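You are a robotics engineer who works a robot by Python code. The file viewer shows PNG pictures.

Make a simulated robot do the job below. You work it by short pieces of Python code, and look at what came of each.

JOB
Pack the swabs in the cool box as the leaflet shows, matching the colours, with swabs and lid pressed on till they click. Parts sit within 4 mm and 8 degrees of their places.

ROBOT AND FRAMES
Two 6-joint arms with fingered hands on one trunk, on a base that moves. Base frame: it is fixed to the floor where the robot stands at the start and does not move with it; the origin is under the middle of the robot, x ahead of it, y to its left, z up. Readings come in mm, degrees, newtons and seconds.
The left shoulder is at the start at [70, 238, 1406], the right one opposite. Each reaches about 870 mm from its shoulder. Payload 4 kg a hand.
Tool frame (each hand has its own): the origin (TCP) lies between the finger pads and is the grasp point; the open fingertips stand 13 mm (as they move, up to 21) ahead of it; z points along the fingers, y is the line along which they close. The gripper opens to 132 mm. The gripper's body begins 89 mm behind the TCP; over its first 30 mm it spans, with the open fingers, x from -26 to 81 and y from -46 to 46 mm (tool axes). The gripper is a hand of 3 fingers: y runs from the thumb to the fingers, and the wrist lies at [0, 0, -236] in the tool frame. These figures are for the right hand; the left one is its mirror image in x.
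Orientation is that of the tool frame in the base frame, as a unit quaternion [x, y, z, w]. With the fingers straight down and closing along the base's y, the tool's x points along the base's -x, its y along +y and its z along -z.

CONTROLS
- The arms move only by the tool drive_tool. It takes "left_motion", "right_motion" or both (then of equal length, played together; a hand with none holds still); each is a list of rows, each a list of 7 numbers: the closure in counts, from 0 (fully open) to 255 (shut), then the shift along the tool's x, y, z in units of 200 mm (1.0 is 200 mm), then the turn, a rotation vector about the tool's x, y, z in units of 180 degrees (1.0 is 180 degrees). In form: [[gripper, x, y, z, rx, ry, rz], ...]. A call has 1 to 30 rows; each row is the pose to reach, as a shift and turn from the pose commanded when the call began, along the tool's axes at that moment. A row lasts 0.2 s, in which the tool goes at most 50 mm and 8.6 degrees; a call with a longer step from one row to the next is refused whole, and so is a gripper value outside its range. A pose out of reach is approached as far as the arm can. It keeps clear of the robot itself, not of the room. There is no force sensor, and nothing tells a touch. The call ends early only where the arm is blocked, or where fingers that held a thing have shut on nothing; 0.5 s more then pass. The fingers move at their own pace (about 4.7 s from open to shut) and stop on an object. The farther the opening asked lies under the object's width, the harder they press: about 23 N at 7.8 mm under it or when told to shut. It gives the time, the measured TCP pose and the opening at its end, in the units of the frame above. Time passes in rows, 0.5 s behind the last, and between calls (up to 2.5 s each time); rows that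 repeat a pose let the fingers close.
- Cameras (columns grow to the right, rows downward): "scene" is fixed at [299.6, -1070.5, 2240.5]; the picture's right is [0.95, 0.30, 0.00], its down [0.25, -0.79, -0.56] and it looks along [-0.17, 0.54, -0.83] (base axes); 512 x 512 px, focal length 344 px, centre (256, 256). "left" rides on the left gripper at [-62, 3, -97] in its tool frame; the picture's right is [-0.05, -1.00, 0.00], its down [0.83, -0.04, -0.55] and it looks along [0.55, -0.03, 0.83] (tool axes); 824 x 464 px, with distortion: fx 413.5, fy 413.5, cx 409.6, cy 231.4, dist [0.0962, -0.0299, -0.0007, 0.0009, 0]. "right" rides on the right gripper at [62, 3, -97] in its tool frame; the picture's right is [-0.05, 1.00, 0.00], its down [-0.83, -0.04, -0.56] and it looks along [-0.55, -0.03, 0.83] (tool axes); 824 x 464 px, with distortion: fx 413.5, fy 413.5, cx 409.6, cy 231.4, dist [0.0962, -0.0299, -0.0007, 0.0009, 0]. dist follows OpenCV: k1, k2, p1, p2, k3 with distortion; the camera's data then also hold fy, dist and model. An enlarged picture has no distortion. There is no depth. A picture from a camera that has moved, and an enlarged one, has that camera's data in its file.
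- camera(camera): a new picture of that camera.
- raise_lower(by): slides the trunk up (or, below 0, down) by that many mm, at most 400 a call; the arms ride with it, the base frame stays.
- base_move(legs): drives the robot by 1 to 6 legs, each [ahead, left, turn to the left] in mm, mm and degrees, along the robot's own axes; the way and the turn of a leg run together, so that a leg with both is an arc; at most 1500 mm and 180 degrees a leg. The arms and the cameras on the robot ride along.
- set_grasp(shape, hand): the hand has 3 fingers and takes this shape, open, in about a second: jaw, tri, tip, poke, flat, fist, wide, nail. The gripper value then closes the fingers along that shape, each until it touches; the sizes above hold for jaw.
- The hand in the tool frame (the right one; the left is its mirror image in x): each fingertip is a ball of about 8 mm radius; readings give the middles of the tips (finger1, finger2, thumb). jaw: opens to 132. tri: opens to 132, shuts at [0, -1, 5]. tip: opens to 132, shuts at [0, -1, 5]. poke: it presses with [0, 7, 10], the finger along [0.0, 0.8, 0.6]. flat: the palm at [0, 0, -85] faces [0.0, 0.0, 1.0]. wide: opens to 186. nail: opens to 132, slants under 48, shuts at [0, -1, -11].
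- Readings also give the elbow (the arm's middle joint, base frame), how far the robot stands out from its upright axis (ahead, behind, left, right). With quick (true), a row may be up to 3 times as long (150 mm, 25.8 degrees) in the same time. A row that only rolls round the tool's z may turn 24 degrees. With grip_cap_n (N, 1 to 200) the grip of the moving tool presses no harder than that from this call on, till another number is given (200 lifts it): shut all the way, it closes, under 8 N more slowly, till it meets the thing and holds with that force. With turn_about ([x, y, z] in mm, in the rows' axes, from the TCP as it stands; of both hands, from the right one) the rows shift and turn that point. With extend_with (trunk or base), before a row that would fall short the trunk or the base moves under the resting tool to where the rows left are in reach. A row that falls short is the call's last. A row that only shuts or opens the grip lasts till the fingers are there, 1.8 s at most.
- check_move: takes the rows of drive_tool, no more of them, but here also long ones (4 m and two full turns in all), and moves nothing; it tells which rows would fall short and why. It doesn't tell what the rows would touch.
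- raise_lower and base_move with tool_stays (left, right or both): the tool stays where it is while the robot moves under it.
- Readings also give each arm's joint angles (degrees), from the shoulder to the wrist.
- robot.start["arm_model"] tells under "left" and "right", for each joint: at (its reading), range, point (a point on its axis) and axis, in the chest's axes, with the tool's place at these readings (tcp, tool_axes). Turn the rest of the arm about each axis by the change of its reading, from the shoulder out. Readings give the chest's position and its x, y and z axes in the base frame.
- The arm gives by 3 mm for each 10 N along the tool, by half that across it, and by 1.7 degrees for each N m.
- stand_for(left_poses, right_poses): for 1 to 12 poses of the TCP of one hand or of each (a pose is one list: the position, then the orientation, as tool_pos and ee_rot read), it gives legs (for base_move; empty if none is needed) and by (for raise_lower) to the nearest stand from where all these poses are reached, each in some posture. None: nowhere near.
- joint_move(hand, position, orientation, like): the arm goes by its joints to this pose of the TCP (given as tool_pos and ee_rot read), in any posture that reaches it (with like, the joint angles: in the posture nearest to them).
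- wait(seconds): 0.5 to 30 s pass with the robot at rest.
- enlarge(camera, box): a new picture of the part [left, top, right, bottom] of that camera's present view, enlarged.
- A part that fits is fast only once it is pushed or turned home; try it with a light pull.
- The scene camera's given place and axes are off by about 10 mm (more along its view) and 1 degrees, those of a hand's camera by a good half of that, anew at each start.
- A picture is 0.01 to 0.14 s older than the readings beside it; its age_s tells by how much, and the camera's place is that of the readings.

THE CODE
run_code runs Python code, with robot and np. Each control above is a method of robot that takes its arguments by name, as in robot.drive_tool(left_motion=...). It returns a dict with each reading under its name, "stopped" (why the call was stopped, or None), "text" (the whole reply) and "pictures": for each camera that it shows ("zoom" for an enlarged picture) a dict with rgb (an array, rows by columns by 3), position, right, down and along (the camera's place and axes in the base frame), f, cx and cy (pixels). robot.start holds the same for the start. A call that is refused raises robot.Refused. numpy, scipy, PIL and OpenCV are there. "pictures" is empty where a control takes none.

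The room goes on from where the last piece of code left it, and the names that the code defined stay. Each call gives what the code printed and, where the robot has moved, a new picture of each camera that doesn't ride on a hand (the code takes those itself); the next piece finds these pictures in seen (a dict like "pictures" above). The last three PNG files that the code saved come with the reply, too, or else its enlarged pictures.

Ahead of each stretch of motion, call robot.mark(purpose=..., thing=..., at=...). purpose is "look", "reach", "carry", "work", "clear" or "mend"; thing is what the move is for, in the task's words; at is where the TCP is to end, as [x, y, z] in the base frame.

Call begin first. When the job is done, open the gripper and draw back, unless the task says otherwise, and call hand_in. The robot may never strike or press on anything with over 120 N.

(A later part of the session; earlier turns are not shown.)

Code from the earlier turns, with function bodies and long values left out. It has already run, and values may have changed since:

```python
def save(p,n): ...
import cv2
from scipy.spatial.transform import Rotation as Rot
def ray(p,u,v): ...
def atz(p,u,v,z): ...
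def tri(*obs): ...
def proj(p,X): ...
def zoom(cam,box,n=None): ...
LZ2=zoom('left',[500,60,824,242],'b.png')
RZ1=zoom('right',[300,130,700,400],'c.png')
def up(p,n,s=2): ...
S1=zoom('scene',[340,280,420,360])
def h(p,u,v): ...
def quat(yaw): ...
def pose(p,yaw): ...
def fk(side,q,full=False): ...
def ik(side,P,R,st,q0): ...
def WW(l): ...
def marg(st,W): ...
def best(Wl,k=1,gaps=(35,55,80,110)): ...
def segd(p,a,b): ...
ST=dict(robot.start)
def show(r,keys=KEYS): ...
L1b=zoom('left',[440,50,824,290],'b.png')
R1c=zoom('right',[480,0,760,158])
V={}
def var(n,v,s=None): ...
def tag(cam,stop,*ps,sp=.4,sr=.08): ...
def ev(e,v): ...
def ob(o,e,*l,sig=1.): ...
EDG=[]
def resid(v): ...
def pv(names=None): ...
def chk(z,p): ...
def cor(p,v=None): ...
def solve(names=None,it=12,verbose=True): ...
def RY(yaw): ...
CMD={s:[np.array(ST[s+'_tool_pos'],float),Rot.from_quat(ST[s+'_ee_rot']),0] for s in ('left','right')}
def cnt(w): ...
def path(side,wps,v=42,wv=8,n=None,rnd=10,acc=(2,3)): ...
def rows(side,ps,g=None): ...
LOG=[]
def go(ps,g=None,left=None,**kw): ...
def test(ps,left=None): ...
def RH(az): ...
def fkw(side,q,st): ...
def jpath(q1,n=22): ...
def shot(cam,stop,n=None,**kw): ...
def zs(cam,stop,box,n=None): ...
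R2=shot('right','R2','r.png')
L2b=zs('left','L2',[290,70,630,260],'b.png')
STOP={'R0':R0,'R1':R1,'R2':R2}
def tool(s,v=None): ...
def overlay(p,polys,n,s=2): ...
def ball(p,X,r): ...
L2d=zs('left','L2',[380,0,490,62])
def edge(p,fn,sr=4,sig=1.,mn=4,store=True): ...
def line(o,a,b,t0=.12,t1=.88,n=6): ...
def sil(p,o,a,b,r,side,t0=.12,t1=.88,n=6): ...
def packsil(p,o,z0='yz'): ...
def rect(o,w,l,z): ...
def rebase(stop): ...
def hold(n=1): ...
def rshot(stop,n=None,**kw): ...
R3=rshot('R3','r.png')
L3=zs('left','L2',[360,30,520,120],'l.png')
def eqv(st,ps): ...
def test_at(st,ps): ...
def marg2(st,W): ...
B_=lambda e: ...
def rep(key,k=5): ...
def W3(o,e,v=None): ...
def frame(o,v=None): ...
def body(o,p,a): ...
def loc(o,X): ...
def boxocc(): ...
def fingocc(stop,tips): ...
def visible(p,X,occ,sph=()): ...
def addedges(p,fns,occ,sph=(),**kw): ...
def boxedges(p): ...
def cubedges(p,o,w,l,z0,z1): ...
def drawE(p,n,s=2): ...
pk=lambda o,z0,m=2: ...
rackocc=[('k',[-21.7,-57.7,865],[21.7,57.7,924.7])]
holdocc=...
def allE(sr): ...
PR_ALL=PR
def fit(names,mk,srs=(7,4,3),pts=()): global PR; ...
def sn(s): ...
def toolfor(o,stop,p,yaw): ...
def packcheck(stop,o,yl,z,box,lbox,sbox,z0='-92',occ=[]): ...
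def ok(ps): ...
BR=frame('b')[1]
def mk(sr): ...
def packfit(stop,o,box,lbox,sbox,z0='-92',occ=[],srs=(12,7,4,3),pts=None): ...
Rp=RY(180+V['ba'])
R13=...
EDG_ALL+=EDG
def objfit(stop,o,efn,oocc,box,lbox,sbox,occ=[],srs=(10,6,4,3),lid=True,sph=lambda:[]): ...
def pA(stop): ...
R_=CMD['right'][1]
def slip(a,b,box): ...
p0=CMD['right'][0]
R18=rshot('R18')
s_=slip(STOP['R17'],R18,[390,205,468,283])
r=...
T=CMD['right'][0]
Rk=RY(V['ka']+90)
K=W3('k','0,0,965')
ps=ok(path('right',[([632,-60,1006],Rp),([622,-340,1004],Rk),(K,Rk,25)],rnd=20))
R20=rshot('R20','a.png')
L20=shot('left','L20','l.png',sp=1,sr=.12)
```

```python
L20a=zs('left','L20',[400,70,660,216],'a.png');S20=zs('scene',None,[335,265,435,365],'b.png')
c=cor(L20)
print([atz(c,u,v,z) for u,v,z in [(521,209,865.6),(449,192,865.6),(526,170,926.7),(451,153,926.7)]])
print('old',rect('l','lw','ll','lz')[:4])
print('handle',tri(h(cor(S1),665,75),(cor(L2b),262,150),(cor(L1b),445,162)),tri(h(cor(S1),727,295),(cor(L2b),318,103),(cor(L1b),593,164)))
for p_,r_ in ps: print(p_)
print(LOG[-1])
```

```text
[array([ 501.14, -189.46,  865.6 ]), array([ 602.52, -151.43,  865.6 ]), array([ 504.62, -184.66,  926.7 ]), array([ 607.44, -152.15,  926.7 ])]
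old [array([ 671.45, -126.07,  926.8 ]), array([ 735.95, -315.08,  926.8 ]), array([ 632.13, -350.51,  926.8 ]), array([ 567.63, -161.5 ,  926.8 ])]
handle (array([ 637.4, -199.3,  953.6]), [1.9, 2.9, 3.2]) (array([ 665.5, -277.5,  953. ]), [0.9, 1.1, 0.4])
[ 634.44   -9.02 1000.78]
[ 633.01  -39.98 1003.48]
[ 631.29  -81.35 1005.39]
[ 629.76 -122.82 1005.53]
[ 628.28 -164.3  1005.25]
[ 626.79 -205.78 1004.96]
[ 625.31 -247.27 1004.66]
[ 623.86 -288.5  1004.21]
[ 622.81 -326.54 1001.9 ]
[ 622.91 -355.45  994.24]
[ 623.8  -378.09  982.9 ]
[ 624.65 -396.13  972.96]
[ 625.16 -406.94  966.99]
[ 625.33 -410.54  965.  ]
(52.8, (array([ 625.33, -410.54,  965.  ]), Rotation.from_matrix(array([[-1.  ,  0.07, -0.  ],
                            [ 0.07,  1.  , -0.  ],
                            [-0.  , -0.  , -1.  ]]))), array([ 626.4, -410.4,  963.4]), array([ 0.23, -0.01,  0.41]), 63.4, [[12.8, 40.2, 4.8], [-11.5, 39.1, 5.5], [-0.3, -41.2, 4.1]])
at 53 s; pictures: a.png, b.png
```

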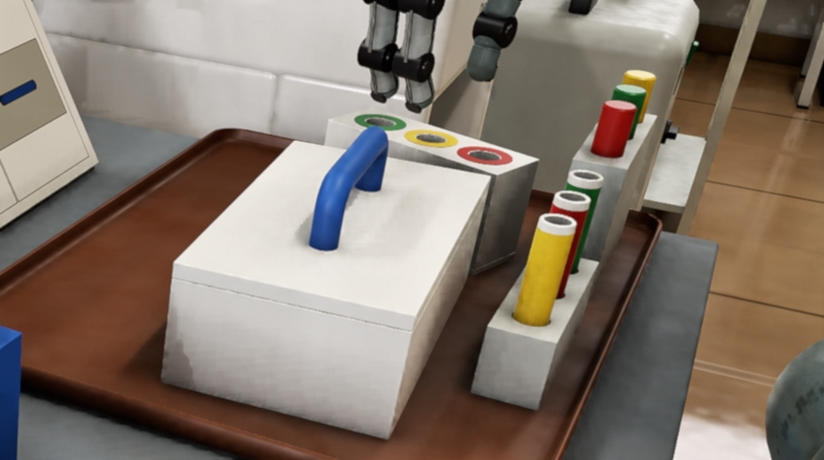

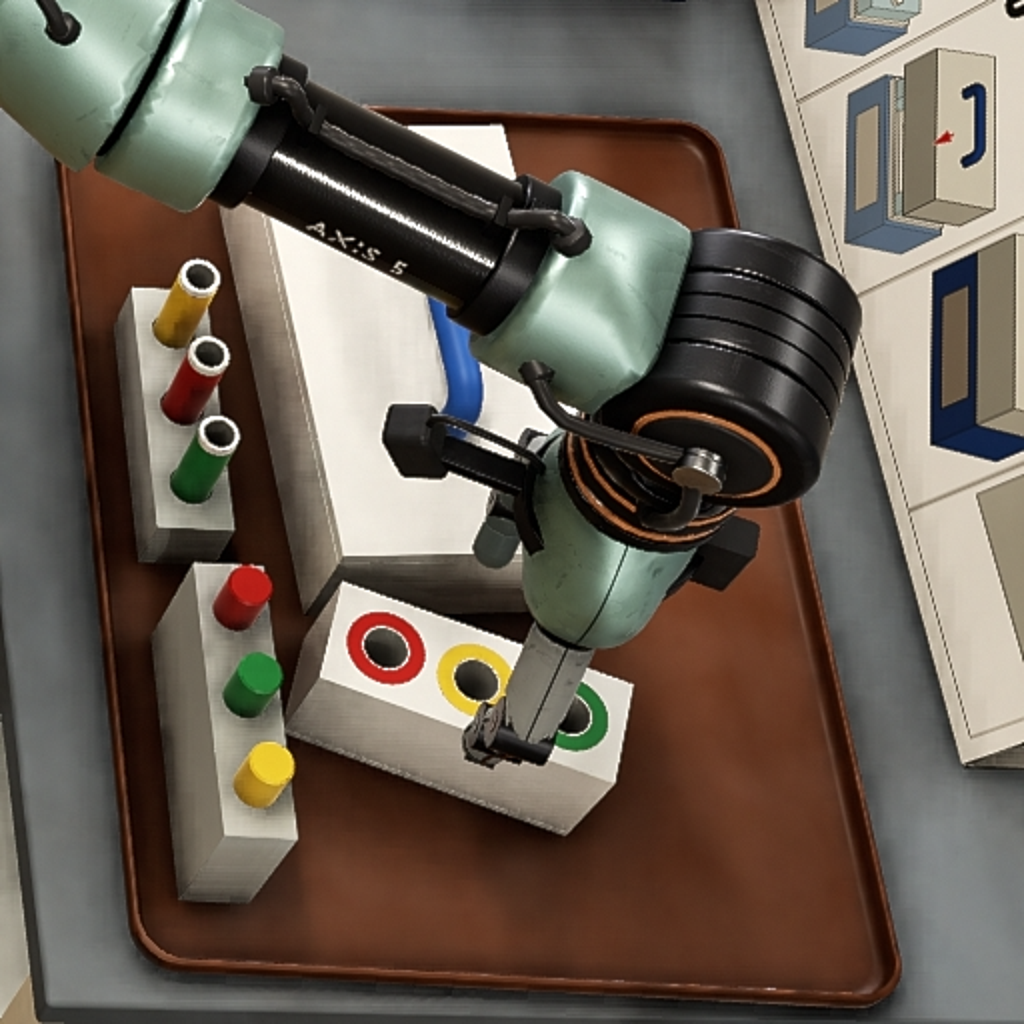

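```python
def circ(o,c,r,a0=0,a1=360,n=20):
    t=np.radians(np.linspace(a0,a1,n,endpoint=(a1-a0)<360))
    def fn(v):
        p,R=frame(o,v);rr=ev(r,v);return p+(np.array(ev(c,v))+np.c_[rr*np.cos(t),rr*np.sin(t),0*t])@R.T
    return fn
var('hr',9);var('gr',15.5)
def rackE(p,o,z1,z0,holes=(1,0,-1),inner=True):
    return cubedges(p,o,'kw','kl',z0,z1)+[circ(o,f'0,{s}*kp,{z1}',r_) for s in holes for r_ in (('hr','gr') if inner else ('gr',))]
R20a=zs('right','R20',[150,0,700,310])
pts=[('k','0,kp,kz',R20,416.5,35,2),('k','0,0,kz',R20,420.5,153,2),('k','0,-kp,kz',R20,423.5,241,2)]
fit(sn('R20'),lambda sr:None,srs=(1,),pts=pts)
fit(sn('R20')+['hr','gr','kp'],lambda sr:addedges(R20a,rackE(R20a,'k','kz','yz'),[],sr=sr,sig=1.2),srs=(6,3));pv(' '.join(sn('R20'))+' hr gr kp');drawE(R20a,'a.png',1)
EDG_ALL+=EDG
for k_,v_ in dict(mx=V['lx']-63,my=V['ly']-25,ma=V['la']).items():var(k_,v_)
L20b=zs('left','L20',[180,90,620,337]);body('PA',W3('b','0,-76,962.4'),V['ba']+90);packs=[pk('PA',-92,1),pk('PB',-92,1)]
fit(sn('L20'),lambda sr:addedges(L20b,boxedges(L20b),boxocc()+packs,sr=sr),srs=(5,3))
fit(['mx','my','ma'],lambda sr:[addedges(p,cubedges(p,'m','lw','ll','yz','lz'),rackocc,fingocc('R20',R20['tips']),sr=sr,mn=8) for p in (L20a,S20,R20)],srs=(10,5,3));pv('mx my ma');drawE(L20a,'b.png',1)
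rebase('R20')
AL=4;Rk=RY(V['ka']+90)*Rot.from_euler('x',-AL,degrees=True);print(Rk.as_matrix())
zt=V['kz']-4;K=W3('k','0,-2,0')-Rk.apply([0,-.4,4.6])*[1,1,0];K[2]=zt-Rk.apply([0,28,5])[2];print(K)
for t_ in ([12,33,5],[12,48,-12],[12,28,5],[0,-29,4]): print(t_,loc('m',K+Rk.apply(t_)),loc('k',K+Rk.apply(t_)))
ps=path('right',[(K,Rk)],v=14,acc=(1,2));test(ps)
```

```text
it 2 rms 0.39 mad 0.27
it 2 rms 0.78 mad 0.45
it 1 rms 0.72 mad 0.48
R20t0=-0.34±0.22, R20t1=0.43±0.24, R20t2=-0.16±0.33, R20r0=-0.02±0.09, R20r1=-0.01±0.08, R20r2=-0.01±0.07, hr=8.92±0.05, gr=15.47±0.05, kp=36.05±0.10
it 2 rms 0.75 mad 0.28
it 1 rms 0.43 mad 0.33
it 4 rms 3.17 mad 0.38
it 2 rms 1.22 mad 0.29
it 3 rms 0.71 mad 0.25
mx=586.27±0.15, my=-260.60±0.25, ma=19.14±0.09
rebase [-0.17  0.44 -0.81] [ 0.14 -0.04  0.3 ] reading-BA [ 1.24 -0.3  -0.79]
[[-1.    0.07  0.  ]
 [ 0.07  1.    0.07]
 [ 0.    0.07 -1.  ]]
[ 627.33 -410.6   924.01]
[12, 33, 5] [  -8.31 -119.86  921.33] [ 33.35  10.   921.33]
[12, 48, -12] [  -2.88 -107.2   939.33] [ 47.12  10.   939.33]
[12, 28, 5] [ -10.28 -124.45  920.98] [ 28.36  10.   920.98]
[0, -29, 4] [ -21.69 -181.5   918.  ] [-28.57  -2.   918.  ]
every row is in reach
right fingertips at the last pose, as now bent (base frame): [[619.0, -370.0, 922.0], [643.0, -372.0, 922.0], [625.0, -451.0, 917.0]]
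at 53 s; pictures: scene, a.png, b.png
```

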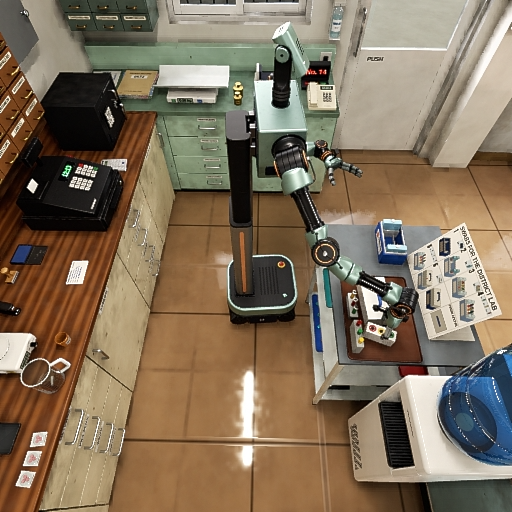

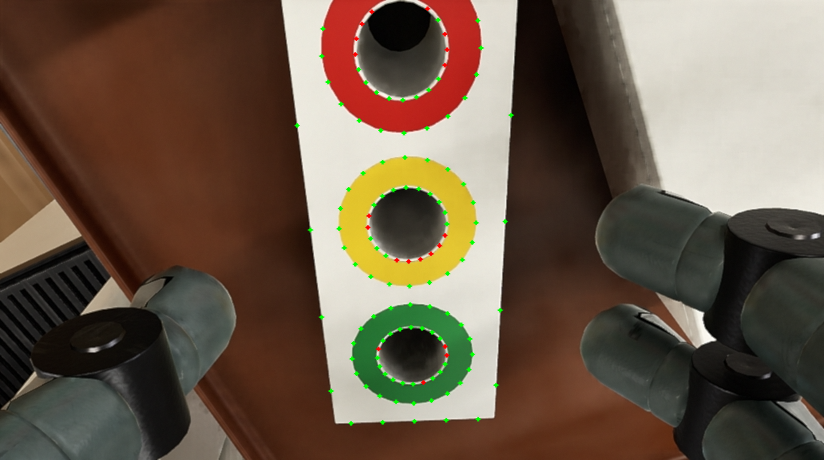

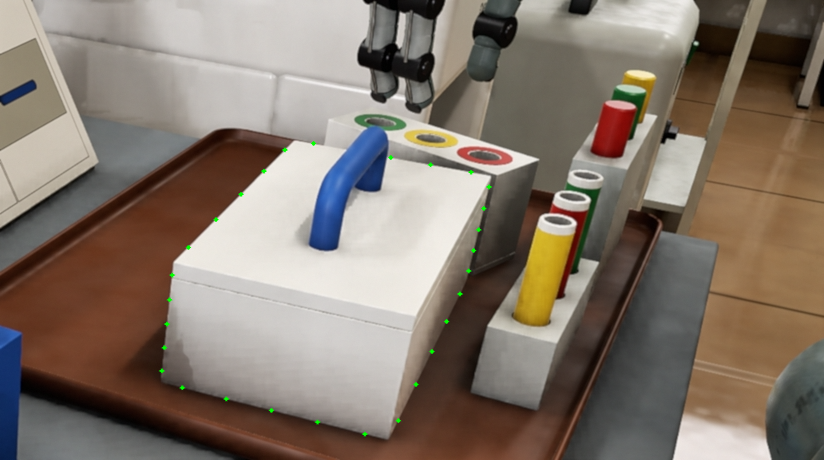

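```python
robot.mark(purpose='reach',thing='tube rack',at=K.tolist())
r=go(ps+[ps[-1]],[cnt(51)]*len(ps)+[255])
R21=rshot('R21','r.png');L21=zs('left','L20',[480,80,600,148],'l.png')
```

```text
t 55.2 n 5 stopped None | cmd [ 627.33 -410.6   924.01] meas-cmd [ 0.07 -0.2   0.59] rot err [ 0.13  0.14 -0.05] | w 40.4 [[12.0, 27.3, 4.8], [-12.0, 26.4, 4.5], [-0.3, -28.1, 3.5]] 
   q [  31.6   44.8    0.    28.5   42.8  -74.7 -105.7] chest [ -15.3   37.7 1449. ]
at 55 s; pictures: scene, r.png, l.png
```

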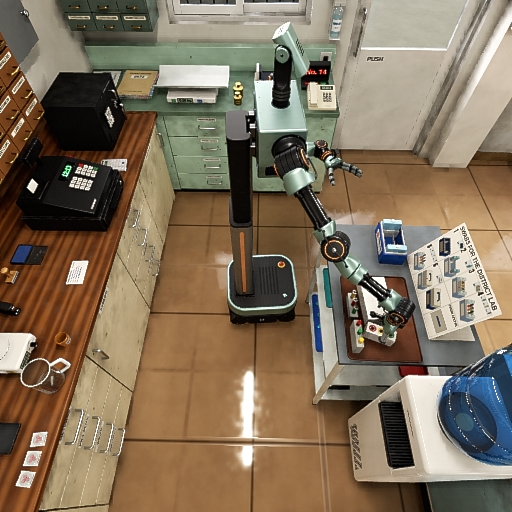

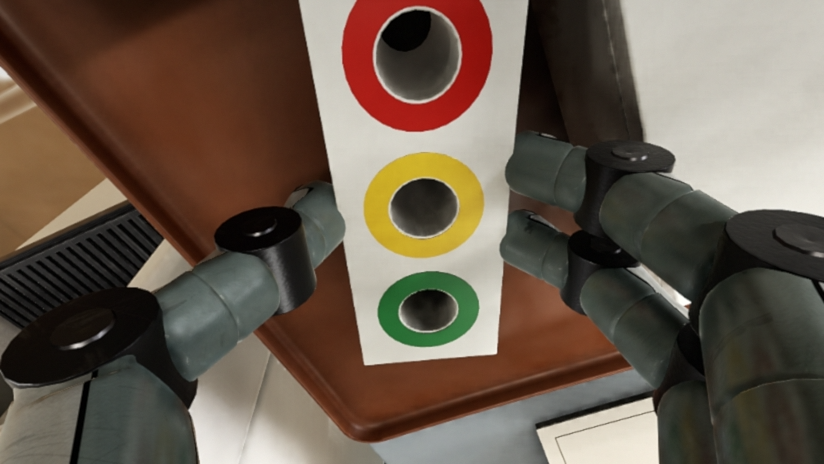

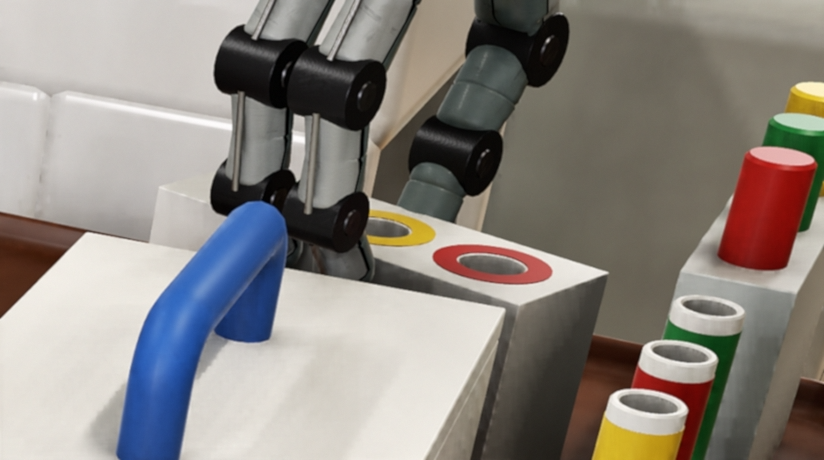

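```python
Rk2=Rot.from_euler('z',V['ba']-V['ka'],degrees=True)*Rk;T=W3('b','0,-2,1033')
Rm=Rot.from_euler('z',-15,degrees=True)*Rk
ps=ok(path('right',[(K+[0,0,75],None,25),([645,-370,1040],Rm),([655,-100,1047],Rot.from_euler('z',-62,degrees=True)*Rk),([T[0],T[1],1047],Rk2,38),(T,Rk2,15)],rnd=12))
robot.mark(purpose='carry',thing='tube rack',at=[T[0],T[1],940])
r=go(ps)
def rk(stop,lbox=[170,50,500,236]):
    tp=np.array(ST['right_tool_pos'])-[1,0,0]
    body('HK',tp+BR@[0,2,.5],V['ba'])
    _=objfit(stop,'HK',lambda p:rackE(p,'HK','0','yz-kz',inner=False),[('HK',[-23,-59,-61],[23,59,1])],[100,0,760,372],lbox,[358,195,433,270],occ=packs,lid=False,srs=(12,6,4,3))
    print('rack in box',[loc('b',W3('HK',e)) for e in ('0,0,0','0,0,yz-kz','0,58,yz-kz','0,-58,yz-kz')])
rk('R22')
```

```text
t 60.1 n 19 stopped None | cmd [ 619.65   74.39 1033.  ] meas-cmd [ 3.25  0.61 -1.6 ] rot err [ 0.22 -0.05 -0.13] | w 39.9 [[12.0, 27.3, 4.8], [-12.0, 26.4, 4.5], [-0.3, -28.1, 3.5]] 
   q [  35.5   -4.7    0.    71.    -4.5 -102.4   10.3] chest [ -16.1   39.8 1450.7]
it 4 rms 1.24 mad 0.35
it 4 rms 3.5 mad 0.6
it 1 rms 1.13 mad 0.48
it 2 rms 0.49 mad 0.2
it 1 rms 0.37 mad 0.2
HKx=622.51±0.11, HKy=76.47±0.14, HK_z=1033.25±0.13, HKa=12.76±0.10, HK_u=0.49±0.11, HK_w=0.04±0.21, R22t0=-0.98±0.22, R22t1=0.84±0.23, R22t2=-0.53±0.21, R22r0=-0.03±0.09, R22r1=-0.09±0.08, R22r2=-0.02±0.08
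tool [   3.31   -2.53 1032.28] tool-cmd [ 3.31 -0.53 -0.72] [ 0.35 -0.01 -0.17] tips in obj [[27.7, 10.0, -3.8], [26.7, -14.0, -3.5], [-27.7, -2.1, -6.4]]
rack in box [array([   3.25,   -0.6 , 1033.25]), array([  3.21,  -0.09, 973.79]), array([  3.17,  57.91, 974.29]), array([  3.24, -58.09, 973.3 ])]
at 60 s; pictures: scene, a.png, b.png, c.png
```

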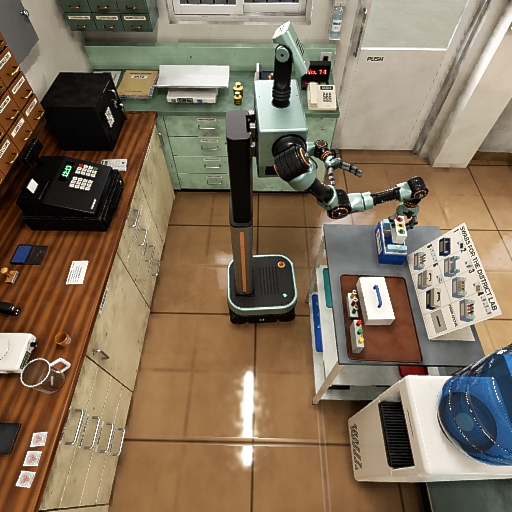

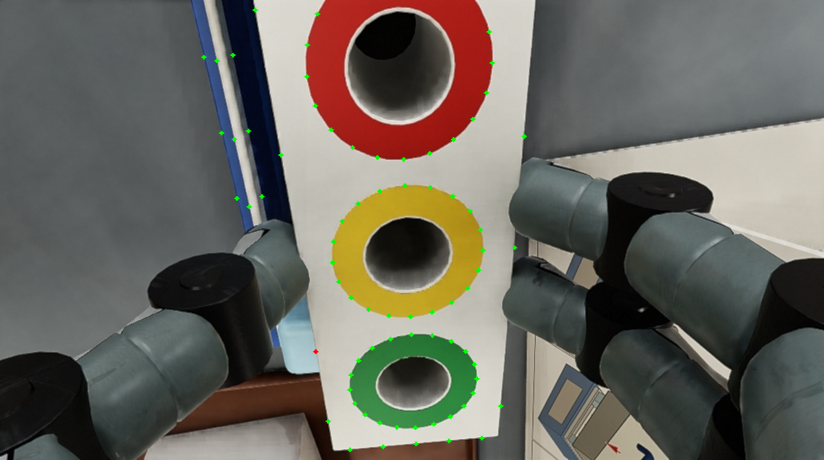

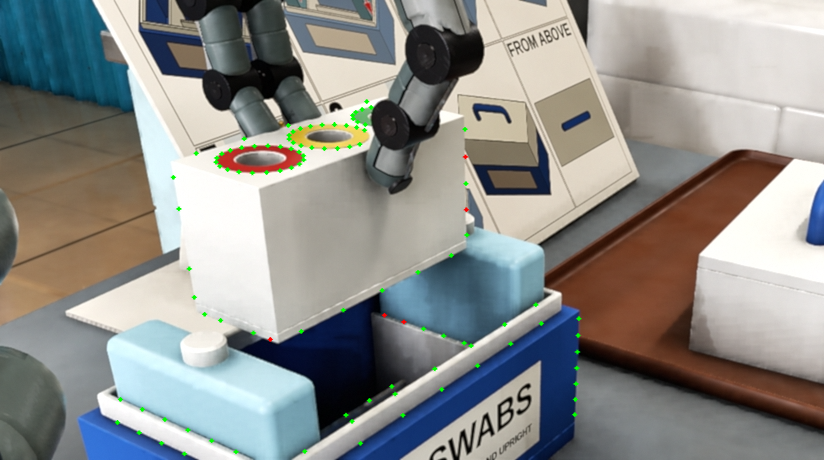

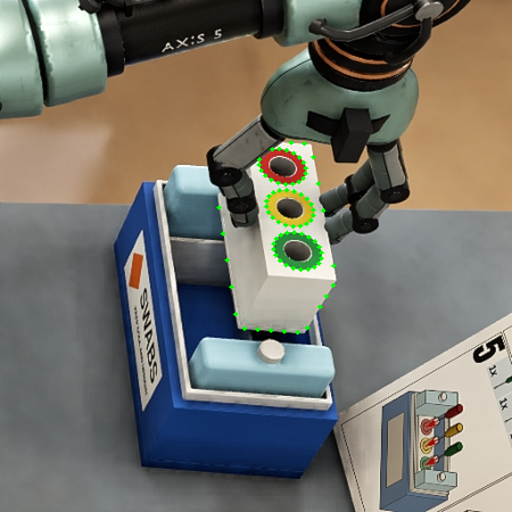

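```python
rebase('R22')
T,RT=toolfor('HK','R22',W3('b','0,0,984.5'),V['ba'])
r=go(ok(path('right',[(T,RT)],v=14,acc=(1,3))))
rk('R23')
```

```text
rebase [ 3.34  0.22 -0.72] [ 0.34  0.07 -0.17] reading-BA [-0.09  0.39 -0.88]
t 61.6 n 5 stopped None | cmd [619.69  74.47 983.55] meas-cmd [-1.09 -1.77  0.15] rot err [ 0.02 -0.01 -0.01] | w 39.9 [[12.0, 27.3, 4.8], [-12.0, 26.4, 4.5], [-0.3, -28.1, 3.5]] 
   q [ 33.6  -4.8   0.   65.4  -5.  -95.   10.7] chest [ -16.1   39.7 1450.7]
it 2 rms 0.36 mad 0.21
it 3 rms 3.87 mad 0.55
it 1 rms 0.91 mad 0.38
it 2 rms 0.4 mad 0.18
it 1 rms 0.33 mad 0.17
HKx=619.04±0.11, HKy=75.90±0.14, HK_z=985.67±0.13, HKa=12.72±0.10, HK_u=0.04±0.13, HK_w=0.12±0.24, R23t0=-0.08±0.22, R23t1=-0.63±0.23, R23t2=0.31±0.20, R23r0=0.02±0.09, R23r1=-0.05±0.08, R23r2=-0.01±0.08
tool [ -0.21  -2.33 984.71] tool-cmd [-0.27 -0.4   1.15] [-0.04  0.09 -0.02] tips in obj [[27.7, 10.0, -3.9], [26.7, -14.0, -3.5], [-27.7, -2.2, -6.5]]
rack in box [array([ -0.27,  -0.4 , 985.67]), array([ -0.4 ,  -0.35, 926.22]), array([ -0.39,  57.65, 926.26]), array([ -0.41, -58.35, 926.17])]
at 62 s; pictures: scene, a.png, b.png, c.png
```

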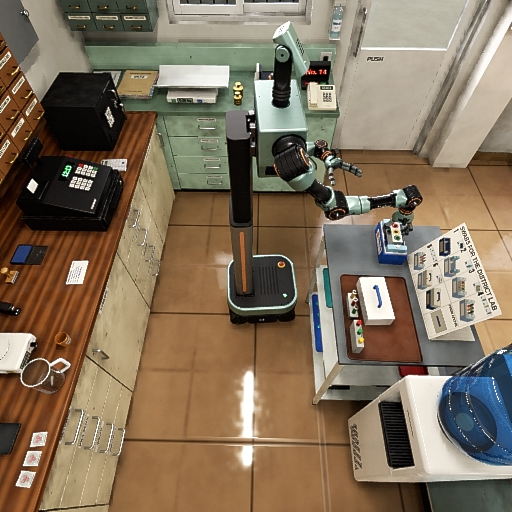

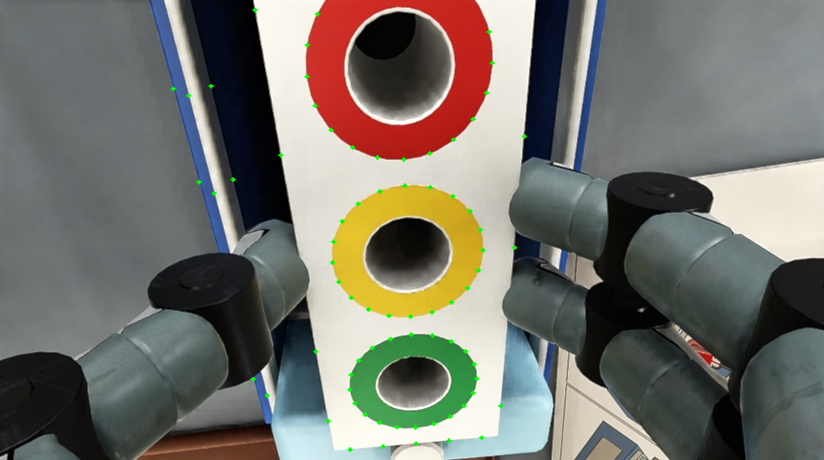

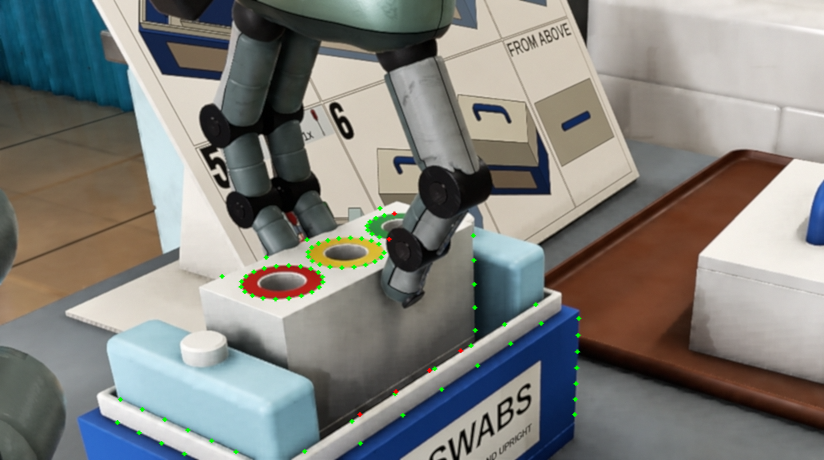

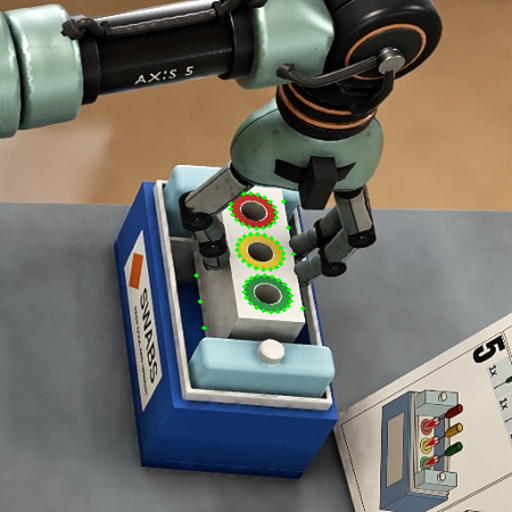

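```python
def steps(l,g=None,**kw):
    p0,R_=CMD['right'][:2];return go(ok([(p0+BR@np.array(d,float),R_) for d in l]),g,**kw)
r=steps([[.3,.3,-1],[.35,.35,-3.5],[.35,.35,-6],[.35,.35,-9]])
R24=rshot('R24');s_=slip(STOP['R23'],R24,[360,150,490,262]);print(s_)
if max(abs(s_[0]),abs(s_[1]))<=1:
    r=steps([[0,0,-4],[0,0,-11],[0,0,-18],[0,0,-23],[0,0,-25.5]])
rk('R25')
```

```text
t 62.7 n 4 stopped None | cmd [619.96  74.89 974.55] meas-cmd [-0.86 -1.99  0.15] rot err [-0.14 -0.03 -0.01] | w 39.9 [[12.0, 27.3, 4.8], [-12.0, 26.4, 4.5], [-0.3, -28.1, 3.5]] 
   q [ 33.5  -4.8   0.   64.   -5.1 -93.4  10.9] chest [ -16.1   39.8 1450.7]
(0, 0, 1.0)
t 64.0 n 5 stopped None | cmd [619.96  74.89 949.05] meas-cmd [-0.96 -0.29  2.45] rot err [-0.14 -0.03 -0.01] | w 39.9 [[12.0, 27.3, 4.8], [-12.0, 26.4, 4.5], [-0.3, -28.1, 3.5]] 
   q [ 33.6  -4.5   0.   59.2  -4.8 -88.9  11.1] chest [ -16.1   39.8 1450.7]
it 3 rms 0.56 mad 0.29
it 3 rms 3.65 mad 0.57
it 2 rms 0.84 mad 0.4
it 2 rms 0.54 mad 0.21
it 1 rms 0.44 mad 0.21
HKx=619.12±0.09, HKy=76.09±0.13, HK_z=951.60±0.12, HKa=12.65±0.10, HK_u=-0.03±0.14, HK_w=0.23±0.33, R25t0=0.72±0.21, R25t1=-0.19±0.22, R25t2=-1.29±0.16, R25r0=0.01±0.08, R25r1=-0.02±0.08, R25r2=0.01±0.08
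tool [ -0.1   -2.11 950.76] tool-cmd [-0.51 -0.52  1.71] [ 0.03  0.01 -0.06] tips in obj [[27.7, 10.0, -3.6], [26.7, -14.0, -3.3], [-27.7, -2.1, -6.4]]
rack in box [array([ -0.14,  -0.23, 951.6 ]), array([ -0.38,  -0.26, 892.14]), array([ -0.3 ,  57.74, 892.11]), array([ -0.46, -58.26, 892.17])]
at 64 s; pictures: scene, a.png, b.png, c.png
```

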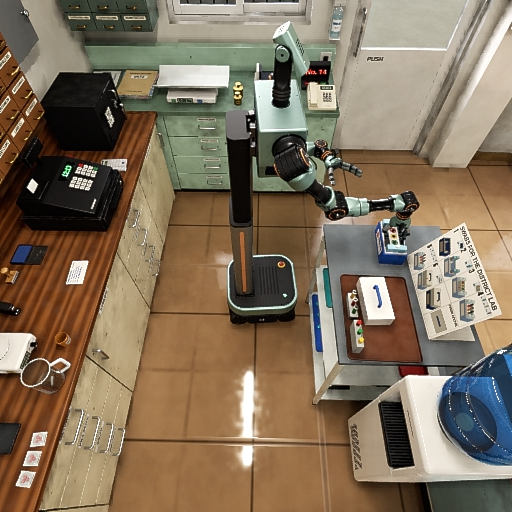

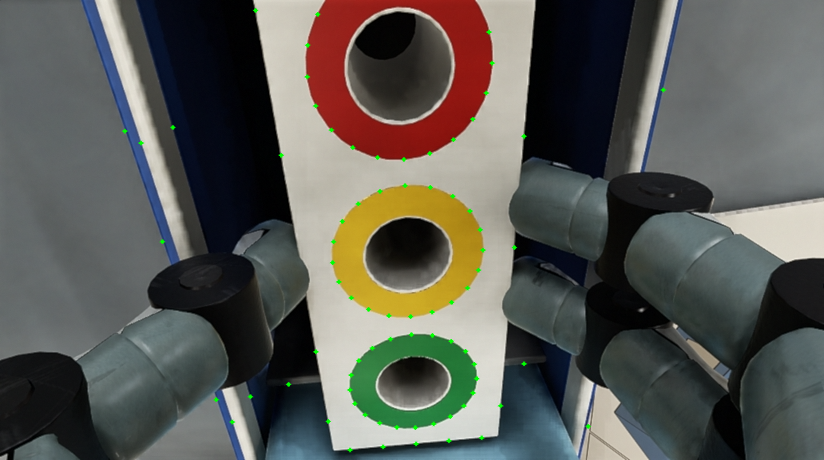

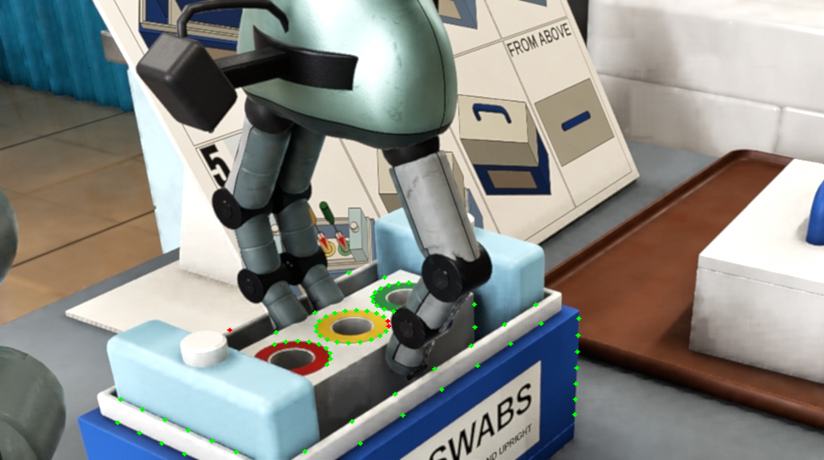

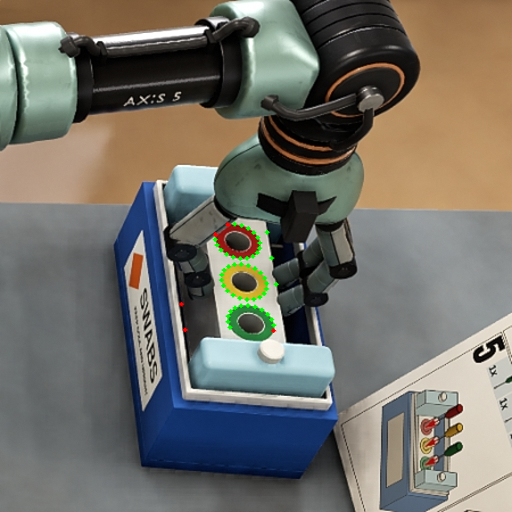

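```python
r=steps([[.3,.1,-1],[.35,.2,-3.5],[.35,.2,-6],[.35,.2,-8.5],[.35,.2,-10.5]])
R26=rshot('R26');s_=slip(STOP['R25'],R26,[360,150,490,262]);print(s_)
if max(abs(s_[0]),abs(s_[1]))<=1:
    robot.mark(purpose='clear',thing='tube rack',at=(CMD['right'][0]+[0,0,60]).tolist())
    r=steps([[-.5,0,0],[-1,0,1],[-1,0,3],[-1,0,10],[-1,0,30],[-1,0,50],[-1,0,62]],cnt(47))
    R27=rshot('R27','r.png');shot('left','L27',sp=1,sr=.12);L27=zs('left','L27',[170,100,500,286],'l.png');S27=zs('scene',None,[358,200,433,275],'a.png')
else: rk('R26')
```

```text
t 65.5 n 5 stopped None | cmd [620.26  75.16 938.55] meas-cmd [-0.56 -1.86  1.25] rot err [-0.14 -0.03 -0.01] | w 40.1 [[12.0, 27.3, 4.8], [-12.0, 26.4, 4.5], [-0.3, -28.1, 3.5]] 
   q [ 33.8  -4.4   0.   57.   -4.7 -86.8  11.3] chest [ -16.2   39.7 1450.7]
(0, 0, 0.99)
t 67.9 n 7 stopped None | cmd [ 619.28   74.94 1000.55] meas-cmd [-0.48 -0.24  0.65] rot err [-0.14 -0.03 -0.01] | w 47.2 [[12.1, 30.8, 4.8], [-12.3, 31.9, 5.0], [-0.3, -33.3, 4.0]] 
   q [ 33.7  -5.1   0.   68.5  -5.3 -98.1  10.5] chest [ -16.4   39.8 1450.7]
at 68 s; pictures: scene, r.png, l.png, a.png
```

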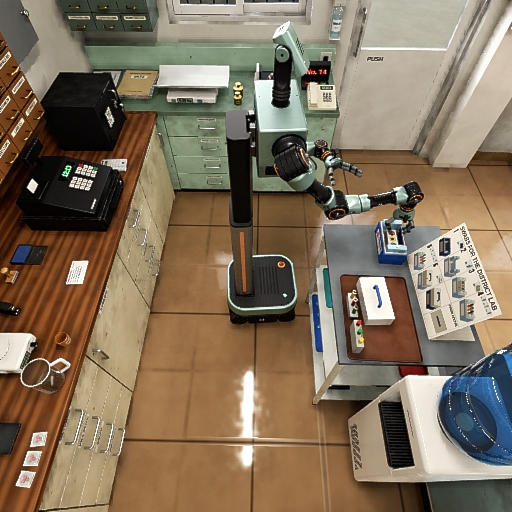

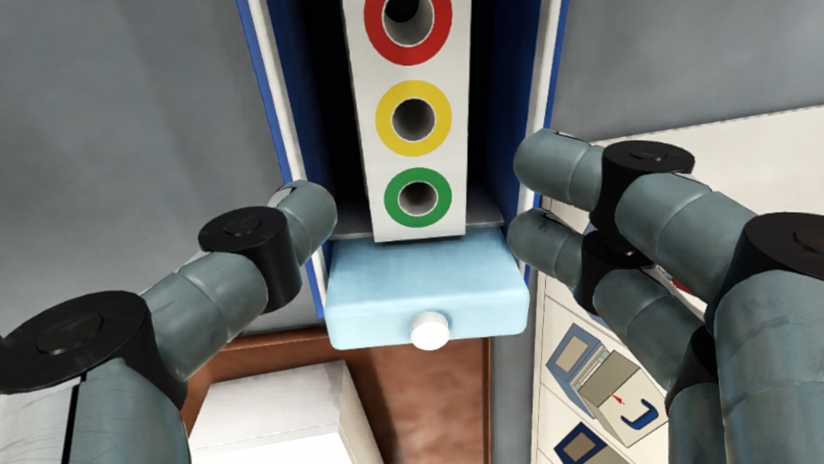

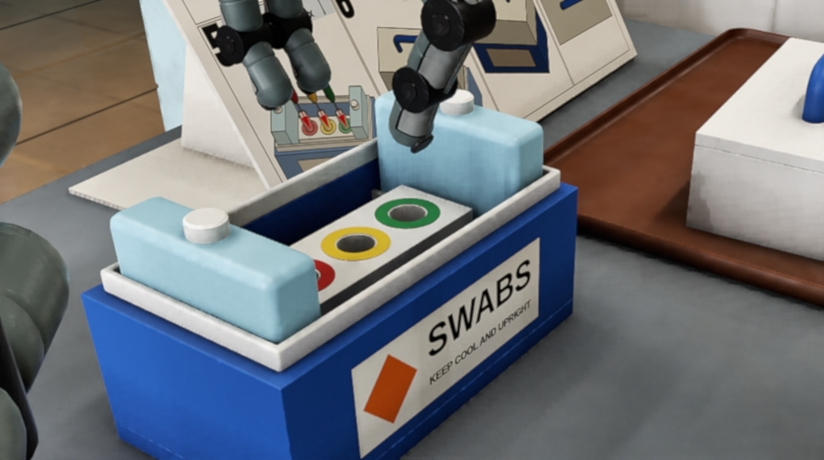

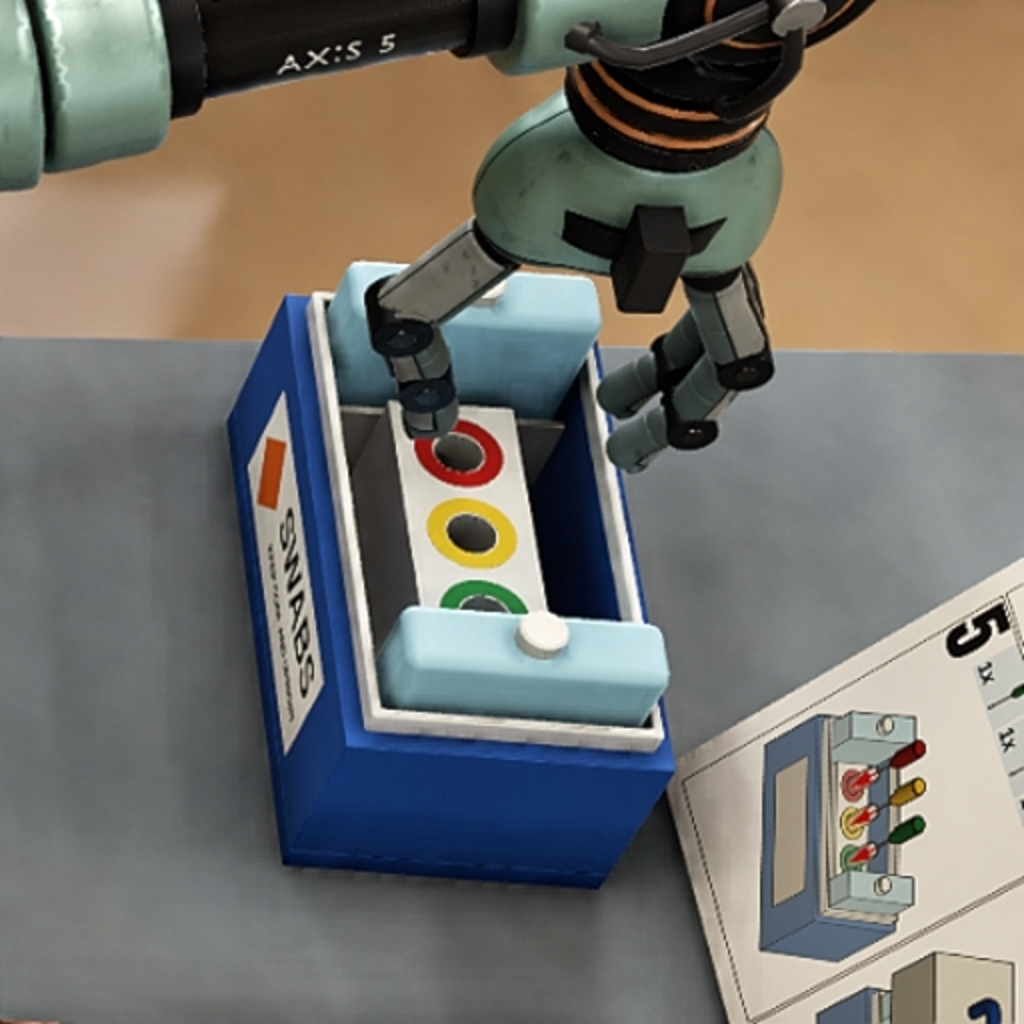

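```python
R27a=zs('right','R27',[190,0,640,253]);L27c=zs('left','L27',[180,90,620,337]);nmK=body('K',W3('b','0,0,930'),V['ba'])
lidocc=[('m',[-54.6,-99.6,865],[54.6,99.6,926]),('m',[-8,-50,926],[8,50,968])];Kocc=[('K',[-22,-58,-59],[22,58,0])]
fo=fingocc('R27',R27['tips'])
def mk(sr):
    for p in (R27a,L27,L27c,S27): addedges(p,boxedges(p),boxocc()+packs+Kocc,fo,sr=min(sr,5),sig=1.2)
    for p in (R27a,L27,S27): addedges(p,rackE(p,'K','0','yz-kz',inner=False),boxocc()+packs,fo,sr=sr,sig=1.2)
    for p in (L27c,R27): addedges(p,cubedges(p,'m','lw','ll','yz','lz'),lidocc[1:]+packs,fo,sr=min(sr,5),mn=8,sig=1.2)
b0={k_:V[k_] for k_ in ('bx','by','ba')}
fit(nmK+sn('R27')+sn('L27')+['bx','by','ba'],mk,srs=(8,4,3));pv(' '.join(nmK)+' bx by ba');print(b0,[loc('b',W3('K',f'0,{y},0')) for y in (36,0,-36)]);drawE(R27a,'a.png',1);drawE(L27,'b.png',1)
for z in (880,875,870,866): print(z,loc('k',atz(cor(R20a),400,51,z)))
def cyl(p,o,r,z0,z1,n=6): return [sil(p,o,f'0,0,{z0}',f'0,0,{z1}',r,s,0,1,n) for s in(1,-1)]
var('tro',8);var('tri_',5.9)
St=zs('scene',None,[335,280,385,330]);Lt=zs('left','L27',[520,100,680,190])
TN={'Tg':'tg','Tr':'tr','Ty':'tyy'}
for o,f in TN.items(): body(o,W3(f,None),V['ta'])
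tocc=lambda o:(o,[-8.5,-8.5,-80],[8.5,8.5,.5])
def mk(sr):
    for o in TN:
        oc=[tocc(x) for x in TN if x!=o]
        for p in (R1c,RZ1,LZ2,St,Lt,R13):
            if p is RZ1 and o=='Ty': fs=cyl(p,o,'tro',-44,-22)
            else: fs=cyl(p,o,'tro',-44,-7)+[circ(o,'0,0,0','tri_',n=12)]
            addedges(p,fs,oc+([pk('A',865)] if p is R13 else []),sr=sr,sig=1.2)
fit([o+k_ for o in TN for k_ in ('x','y','_z','_u','_w')]+['tro','tri_'],mk,srs=(5,3));pv(' '.join([o+k_ for o in TN for k_ in ('x','y','_z','_u','_w')])+' tro tri_');drawE(St,'c.png')
```

```text
it 4 rms 1.93 mad 0.24
it 1 rms 0.47 mad 0.13
it 1 rms 0.32 mad 0.12
Kx=620.24±0.12, Ky=75.62±0.17, K_z=930.88±0.14, Ka=12.76±0.10, K_u=0.06±0.17, K_w=0.24±0.38, bx=619.41±0.11, by=75.69±0.19, ba=12.66±0.09
{'bx': np.float64(619.2116647255443), 'by': np.float64(76.34216437465018), 'ba': np.float64(12.727390128475072)} [array([  0.73,  35.74, 930.91]), array([  0.8 ,  -0.26, 930.88]), array([  0.86, -36.26, 930.84])]
880 [ -0.03  29.28 880.  ]
875 [ -0.02  28.51 875.  ]
870 [ -0.01  27.75 870.  ]
866 [ -0.01  27.14 866.  ]
it 3 rms 0.89 mad 0.39
it 2 rms 0.7 mad 0.36
Tgx=508.13±0.06, Tgy=-348.23±0.07, Tg_z=949.27±0.09, Tg_u=0.12±0.29, Tg_w=-0.08±0.19, Trx=498.76±0.06, Try=-313.66±0.07, Tr_z=949.69±0.10, Tr_u=0.10±0.29, Tr_w=0.05±0.19, Tyx=489.49±0.06, Tyy=-278.92±0.07, Ty_z=949.57±0.09, Ty_u=0.38±0.26, Ty_w=-0.06±0.17, tro=8.09±0.03, tri_=5.98±0.03
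at 68 s; pictures: a.png, b.png, c.png
```

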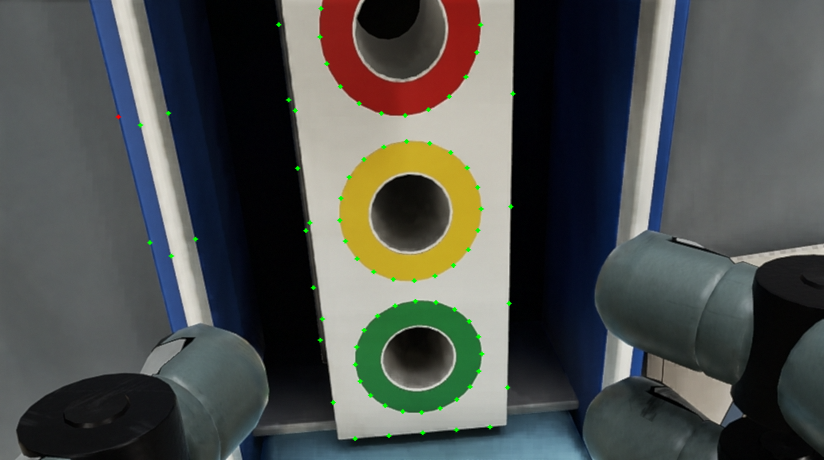

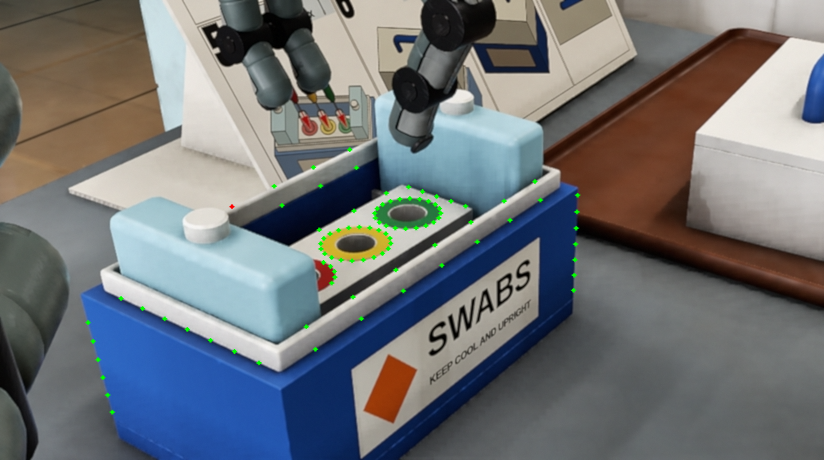

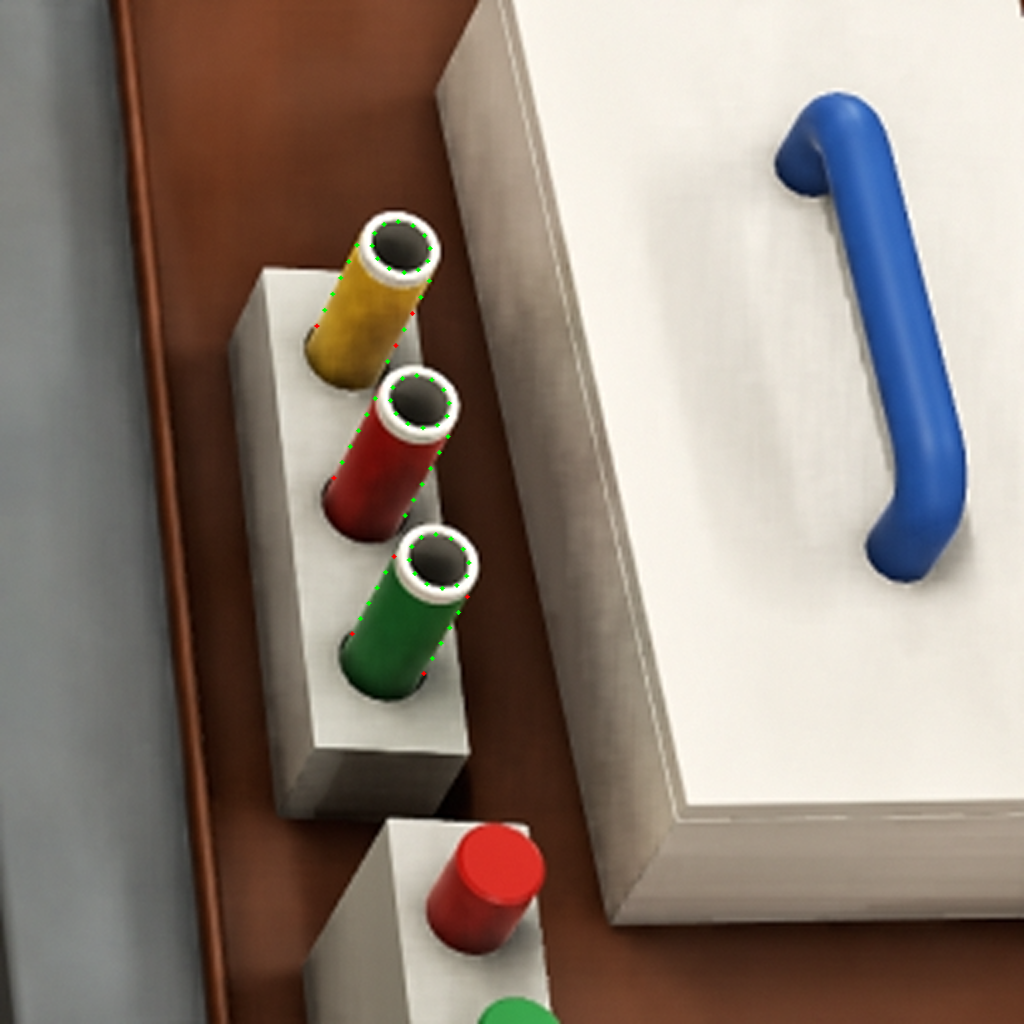

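```python
rebase('R27');BR=frame('b')[1]
Rt=RY(104)
def gp(o,z,yo=2.5):
    X=frame(o)[0]-Rt.apply([0,yo,0]);X[2]=z;return X
H=gp('Tg',972)
ps=ok(path('right',[([610,0,1006],Rt),([H[0]+14,H[1]+45,1000],Rt),(H,Rt,22)],rnd=16))
robot.mark(purpose='reach',thing='green tube',at=gp('Tg',946).tolist())
go(ps,cnt(30))
def tubeloc(stop,present,cb=[250,40,600,237]):
    Rf=rshot(stop);Ra=zs('right',stop,cb)
    for k_ in sn(stop)[:3]: PR_ALL[k_]=(0,1.)
    fo=fingocc(stop,Rf['tips']);toc=[tocc(x) for x in present]
    def mk(sr):
        addedges(Rf,cubedges(Rf,'t','tw','tl','yz','thz')+cubedges(Rf,'s','shw','shl','yz','shz'),toc+holdocc[::2]+holdocc[3:],fo,sr=min(sr,6),sig=1.5,mn=8)
        for o in present: addedges(Ra,[circ(o,'0,0,0','tri_',n=16)]+cyl(Ra,o,'tro',-44,-7),[tocc(x) for x in present if x!=o],fo,sr=sr,sig=1.5)
    pts=[]
    for o in present:
        uv=proj(cor(Rf),frame(o)[0])[0];rp=6*Rf['f']/((frame(o)[0]-Rf['position'])@Rf['along'])
        if uv[1]<rp*1.8: continue
        wh=(Rf['rgb'].min(2)>185).astype(np.uint8);cs,hi=cv2.findContours(wh,cv2.RETR_CCOMP,cv2.CHAIN_APPROX_NONE)
        for c_,h_ in zip(cs,hi[0]):
            if h_[3]>=0 and len(c_)>20:
                e_=cv2.fitEllipse(c_)
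                if np.linalg.norm(np.array(e_[0])-uv)<rp and abs(max(e_[1])/2/rp-1)<.3: pts.append((o,'0,0,0',Rf,*e_[0],1.5))
    print('seeds',len(pts))
    if pts: fit(sn(stop),lambda sr:None,srs=(1,),pts=pts)
    fit(sn(stop),mk,srs=(6,4),pts=pts);pv(' '.join(sn(stop)));drawE(Rf,'a.png',1);drawE(Ra,'b.png',1)
tubeloc('R28',['Tg','Tr','Ty'])
```

```text
rebase [-1.06 -0.5   1.79] [-0.03  0.11 -0.14] reading-BA [ 0.58  0.27 -1.14]
t 71.8 n 14 stopped None | cmd [ 505.7  -348.84  972.  ] meas-cmd [ 0.9  -1.26  0.6 ] rot err [-0.44 -0.38 -0.03] | w 30.9 [[12.2, 22.8, 5.5], [-12.2, 21.9, 5.3], [0.0, -23.9, 3.3]] 
   q [-22.8  69.8   0.   93.1  67.9 -68.1  10.8] chest [ -15.5   38.7 1449.8]
seeds 2
it 2 rms 0.29 mad 0.18
it 2 rms 0.47 mad 0.25
it 1 rms 0.44 mad 0.22
R28t0=-0.54±0.18, R28t1=-0.75±0.23, R28t2=1.27±0.35, R28r0=0.01±0.09, R28r1=0.01±0.07, R28r2=0.02±0.07
at 72 s; pictures: scene, a.png, b.png
```

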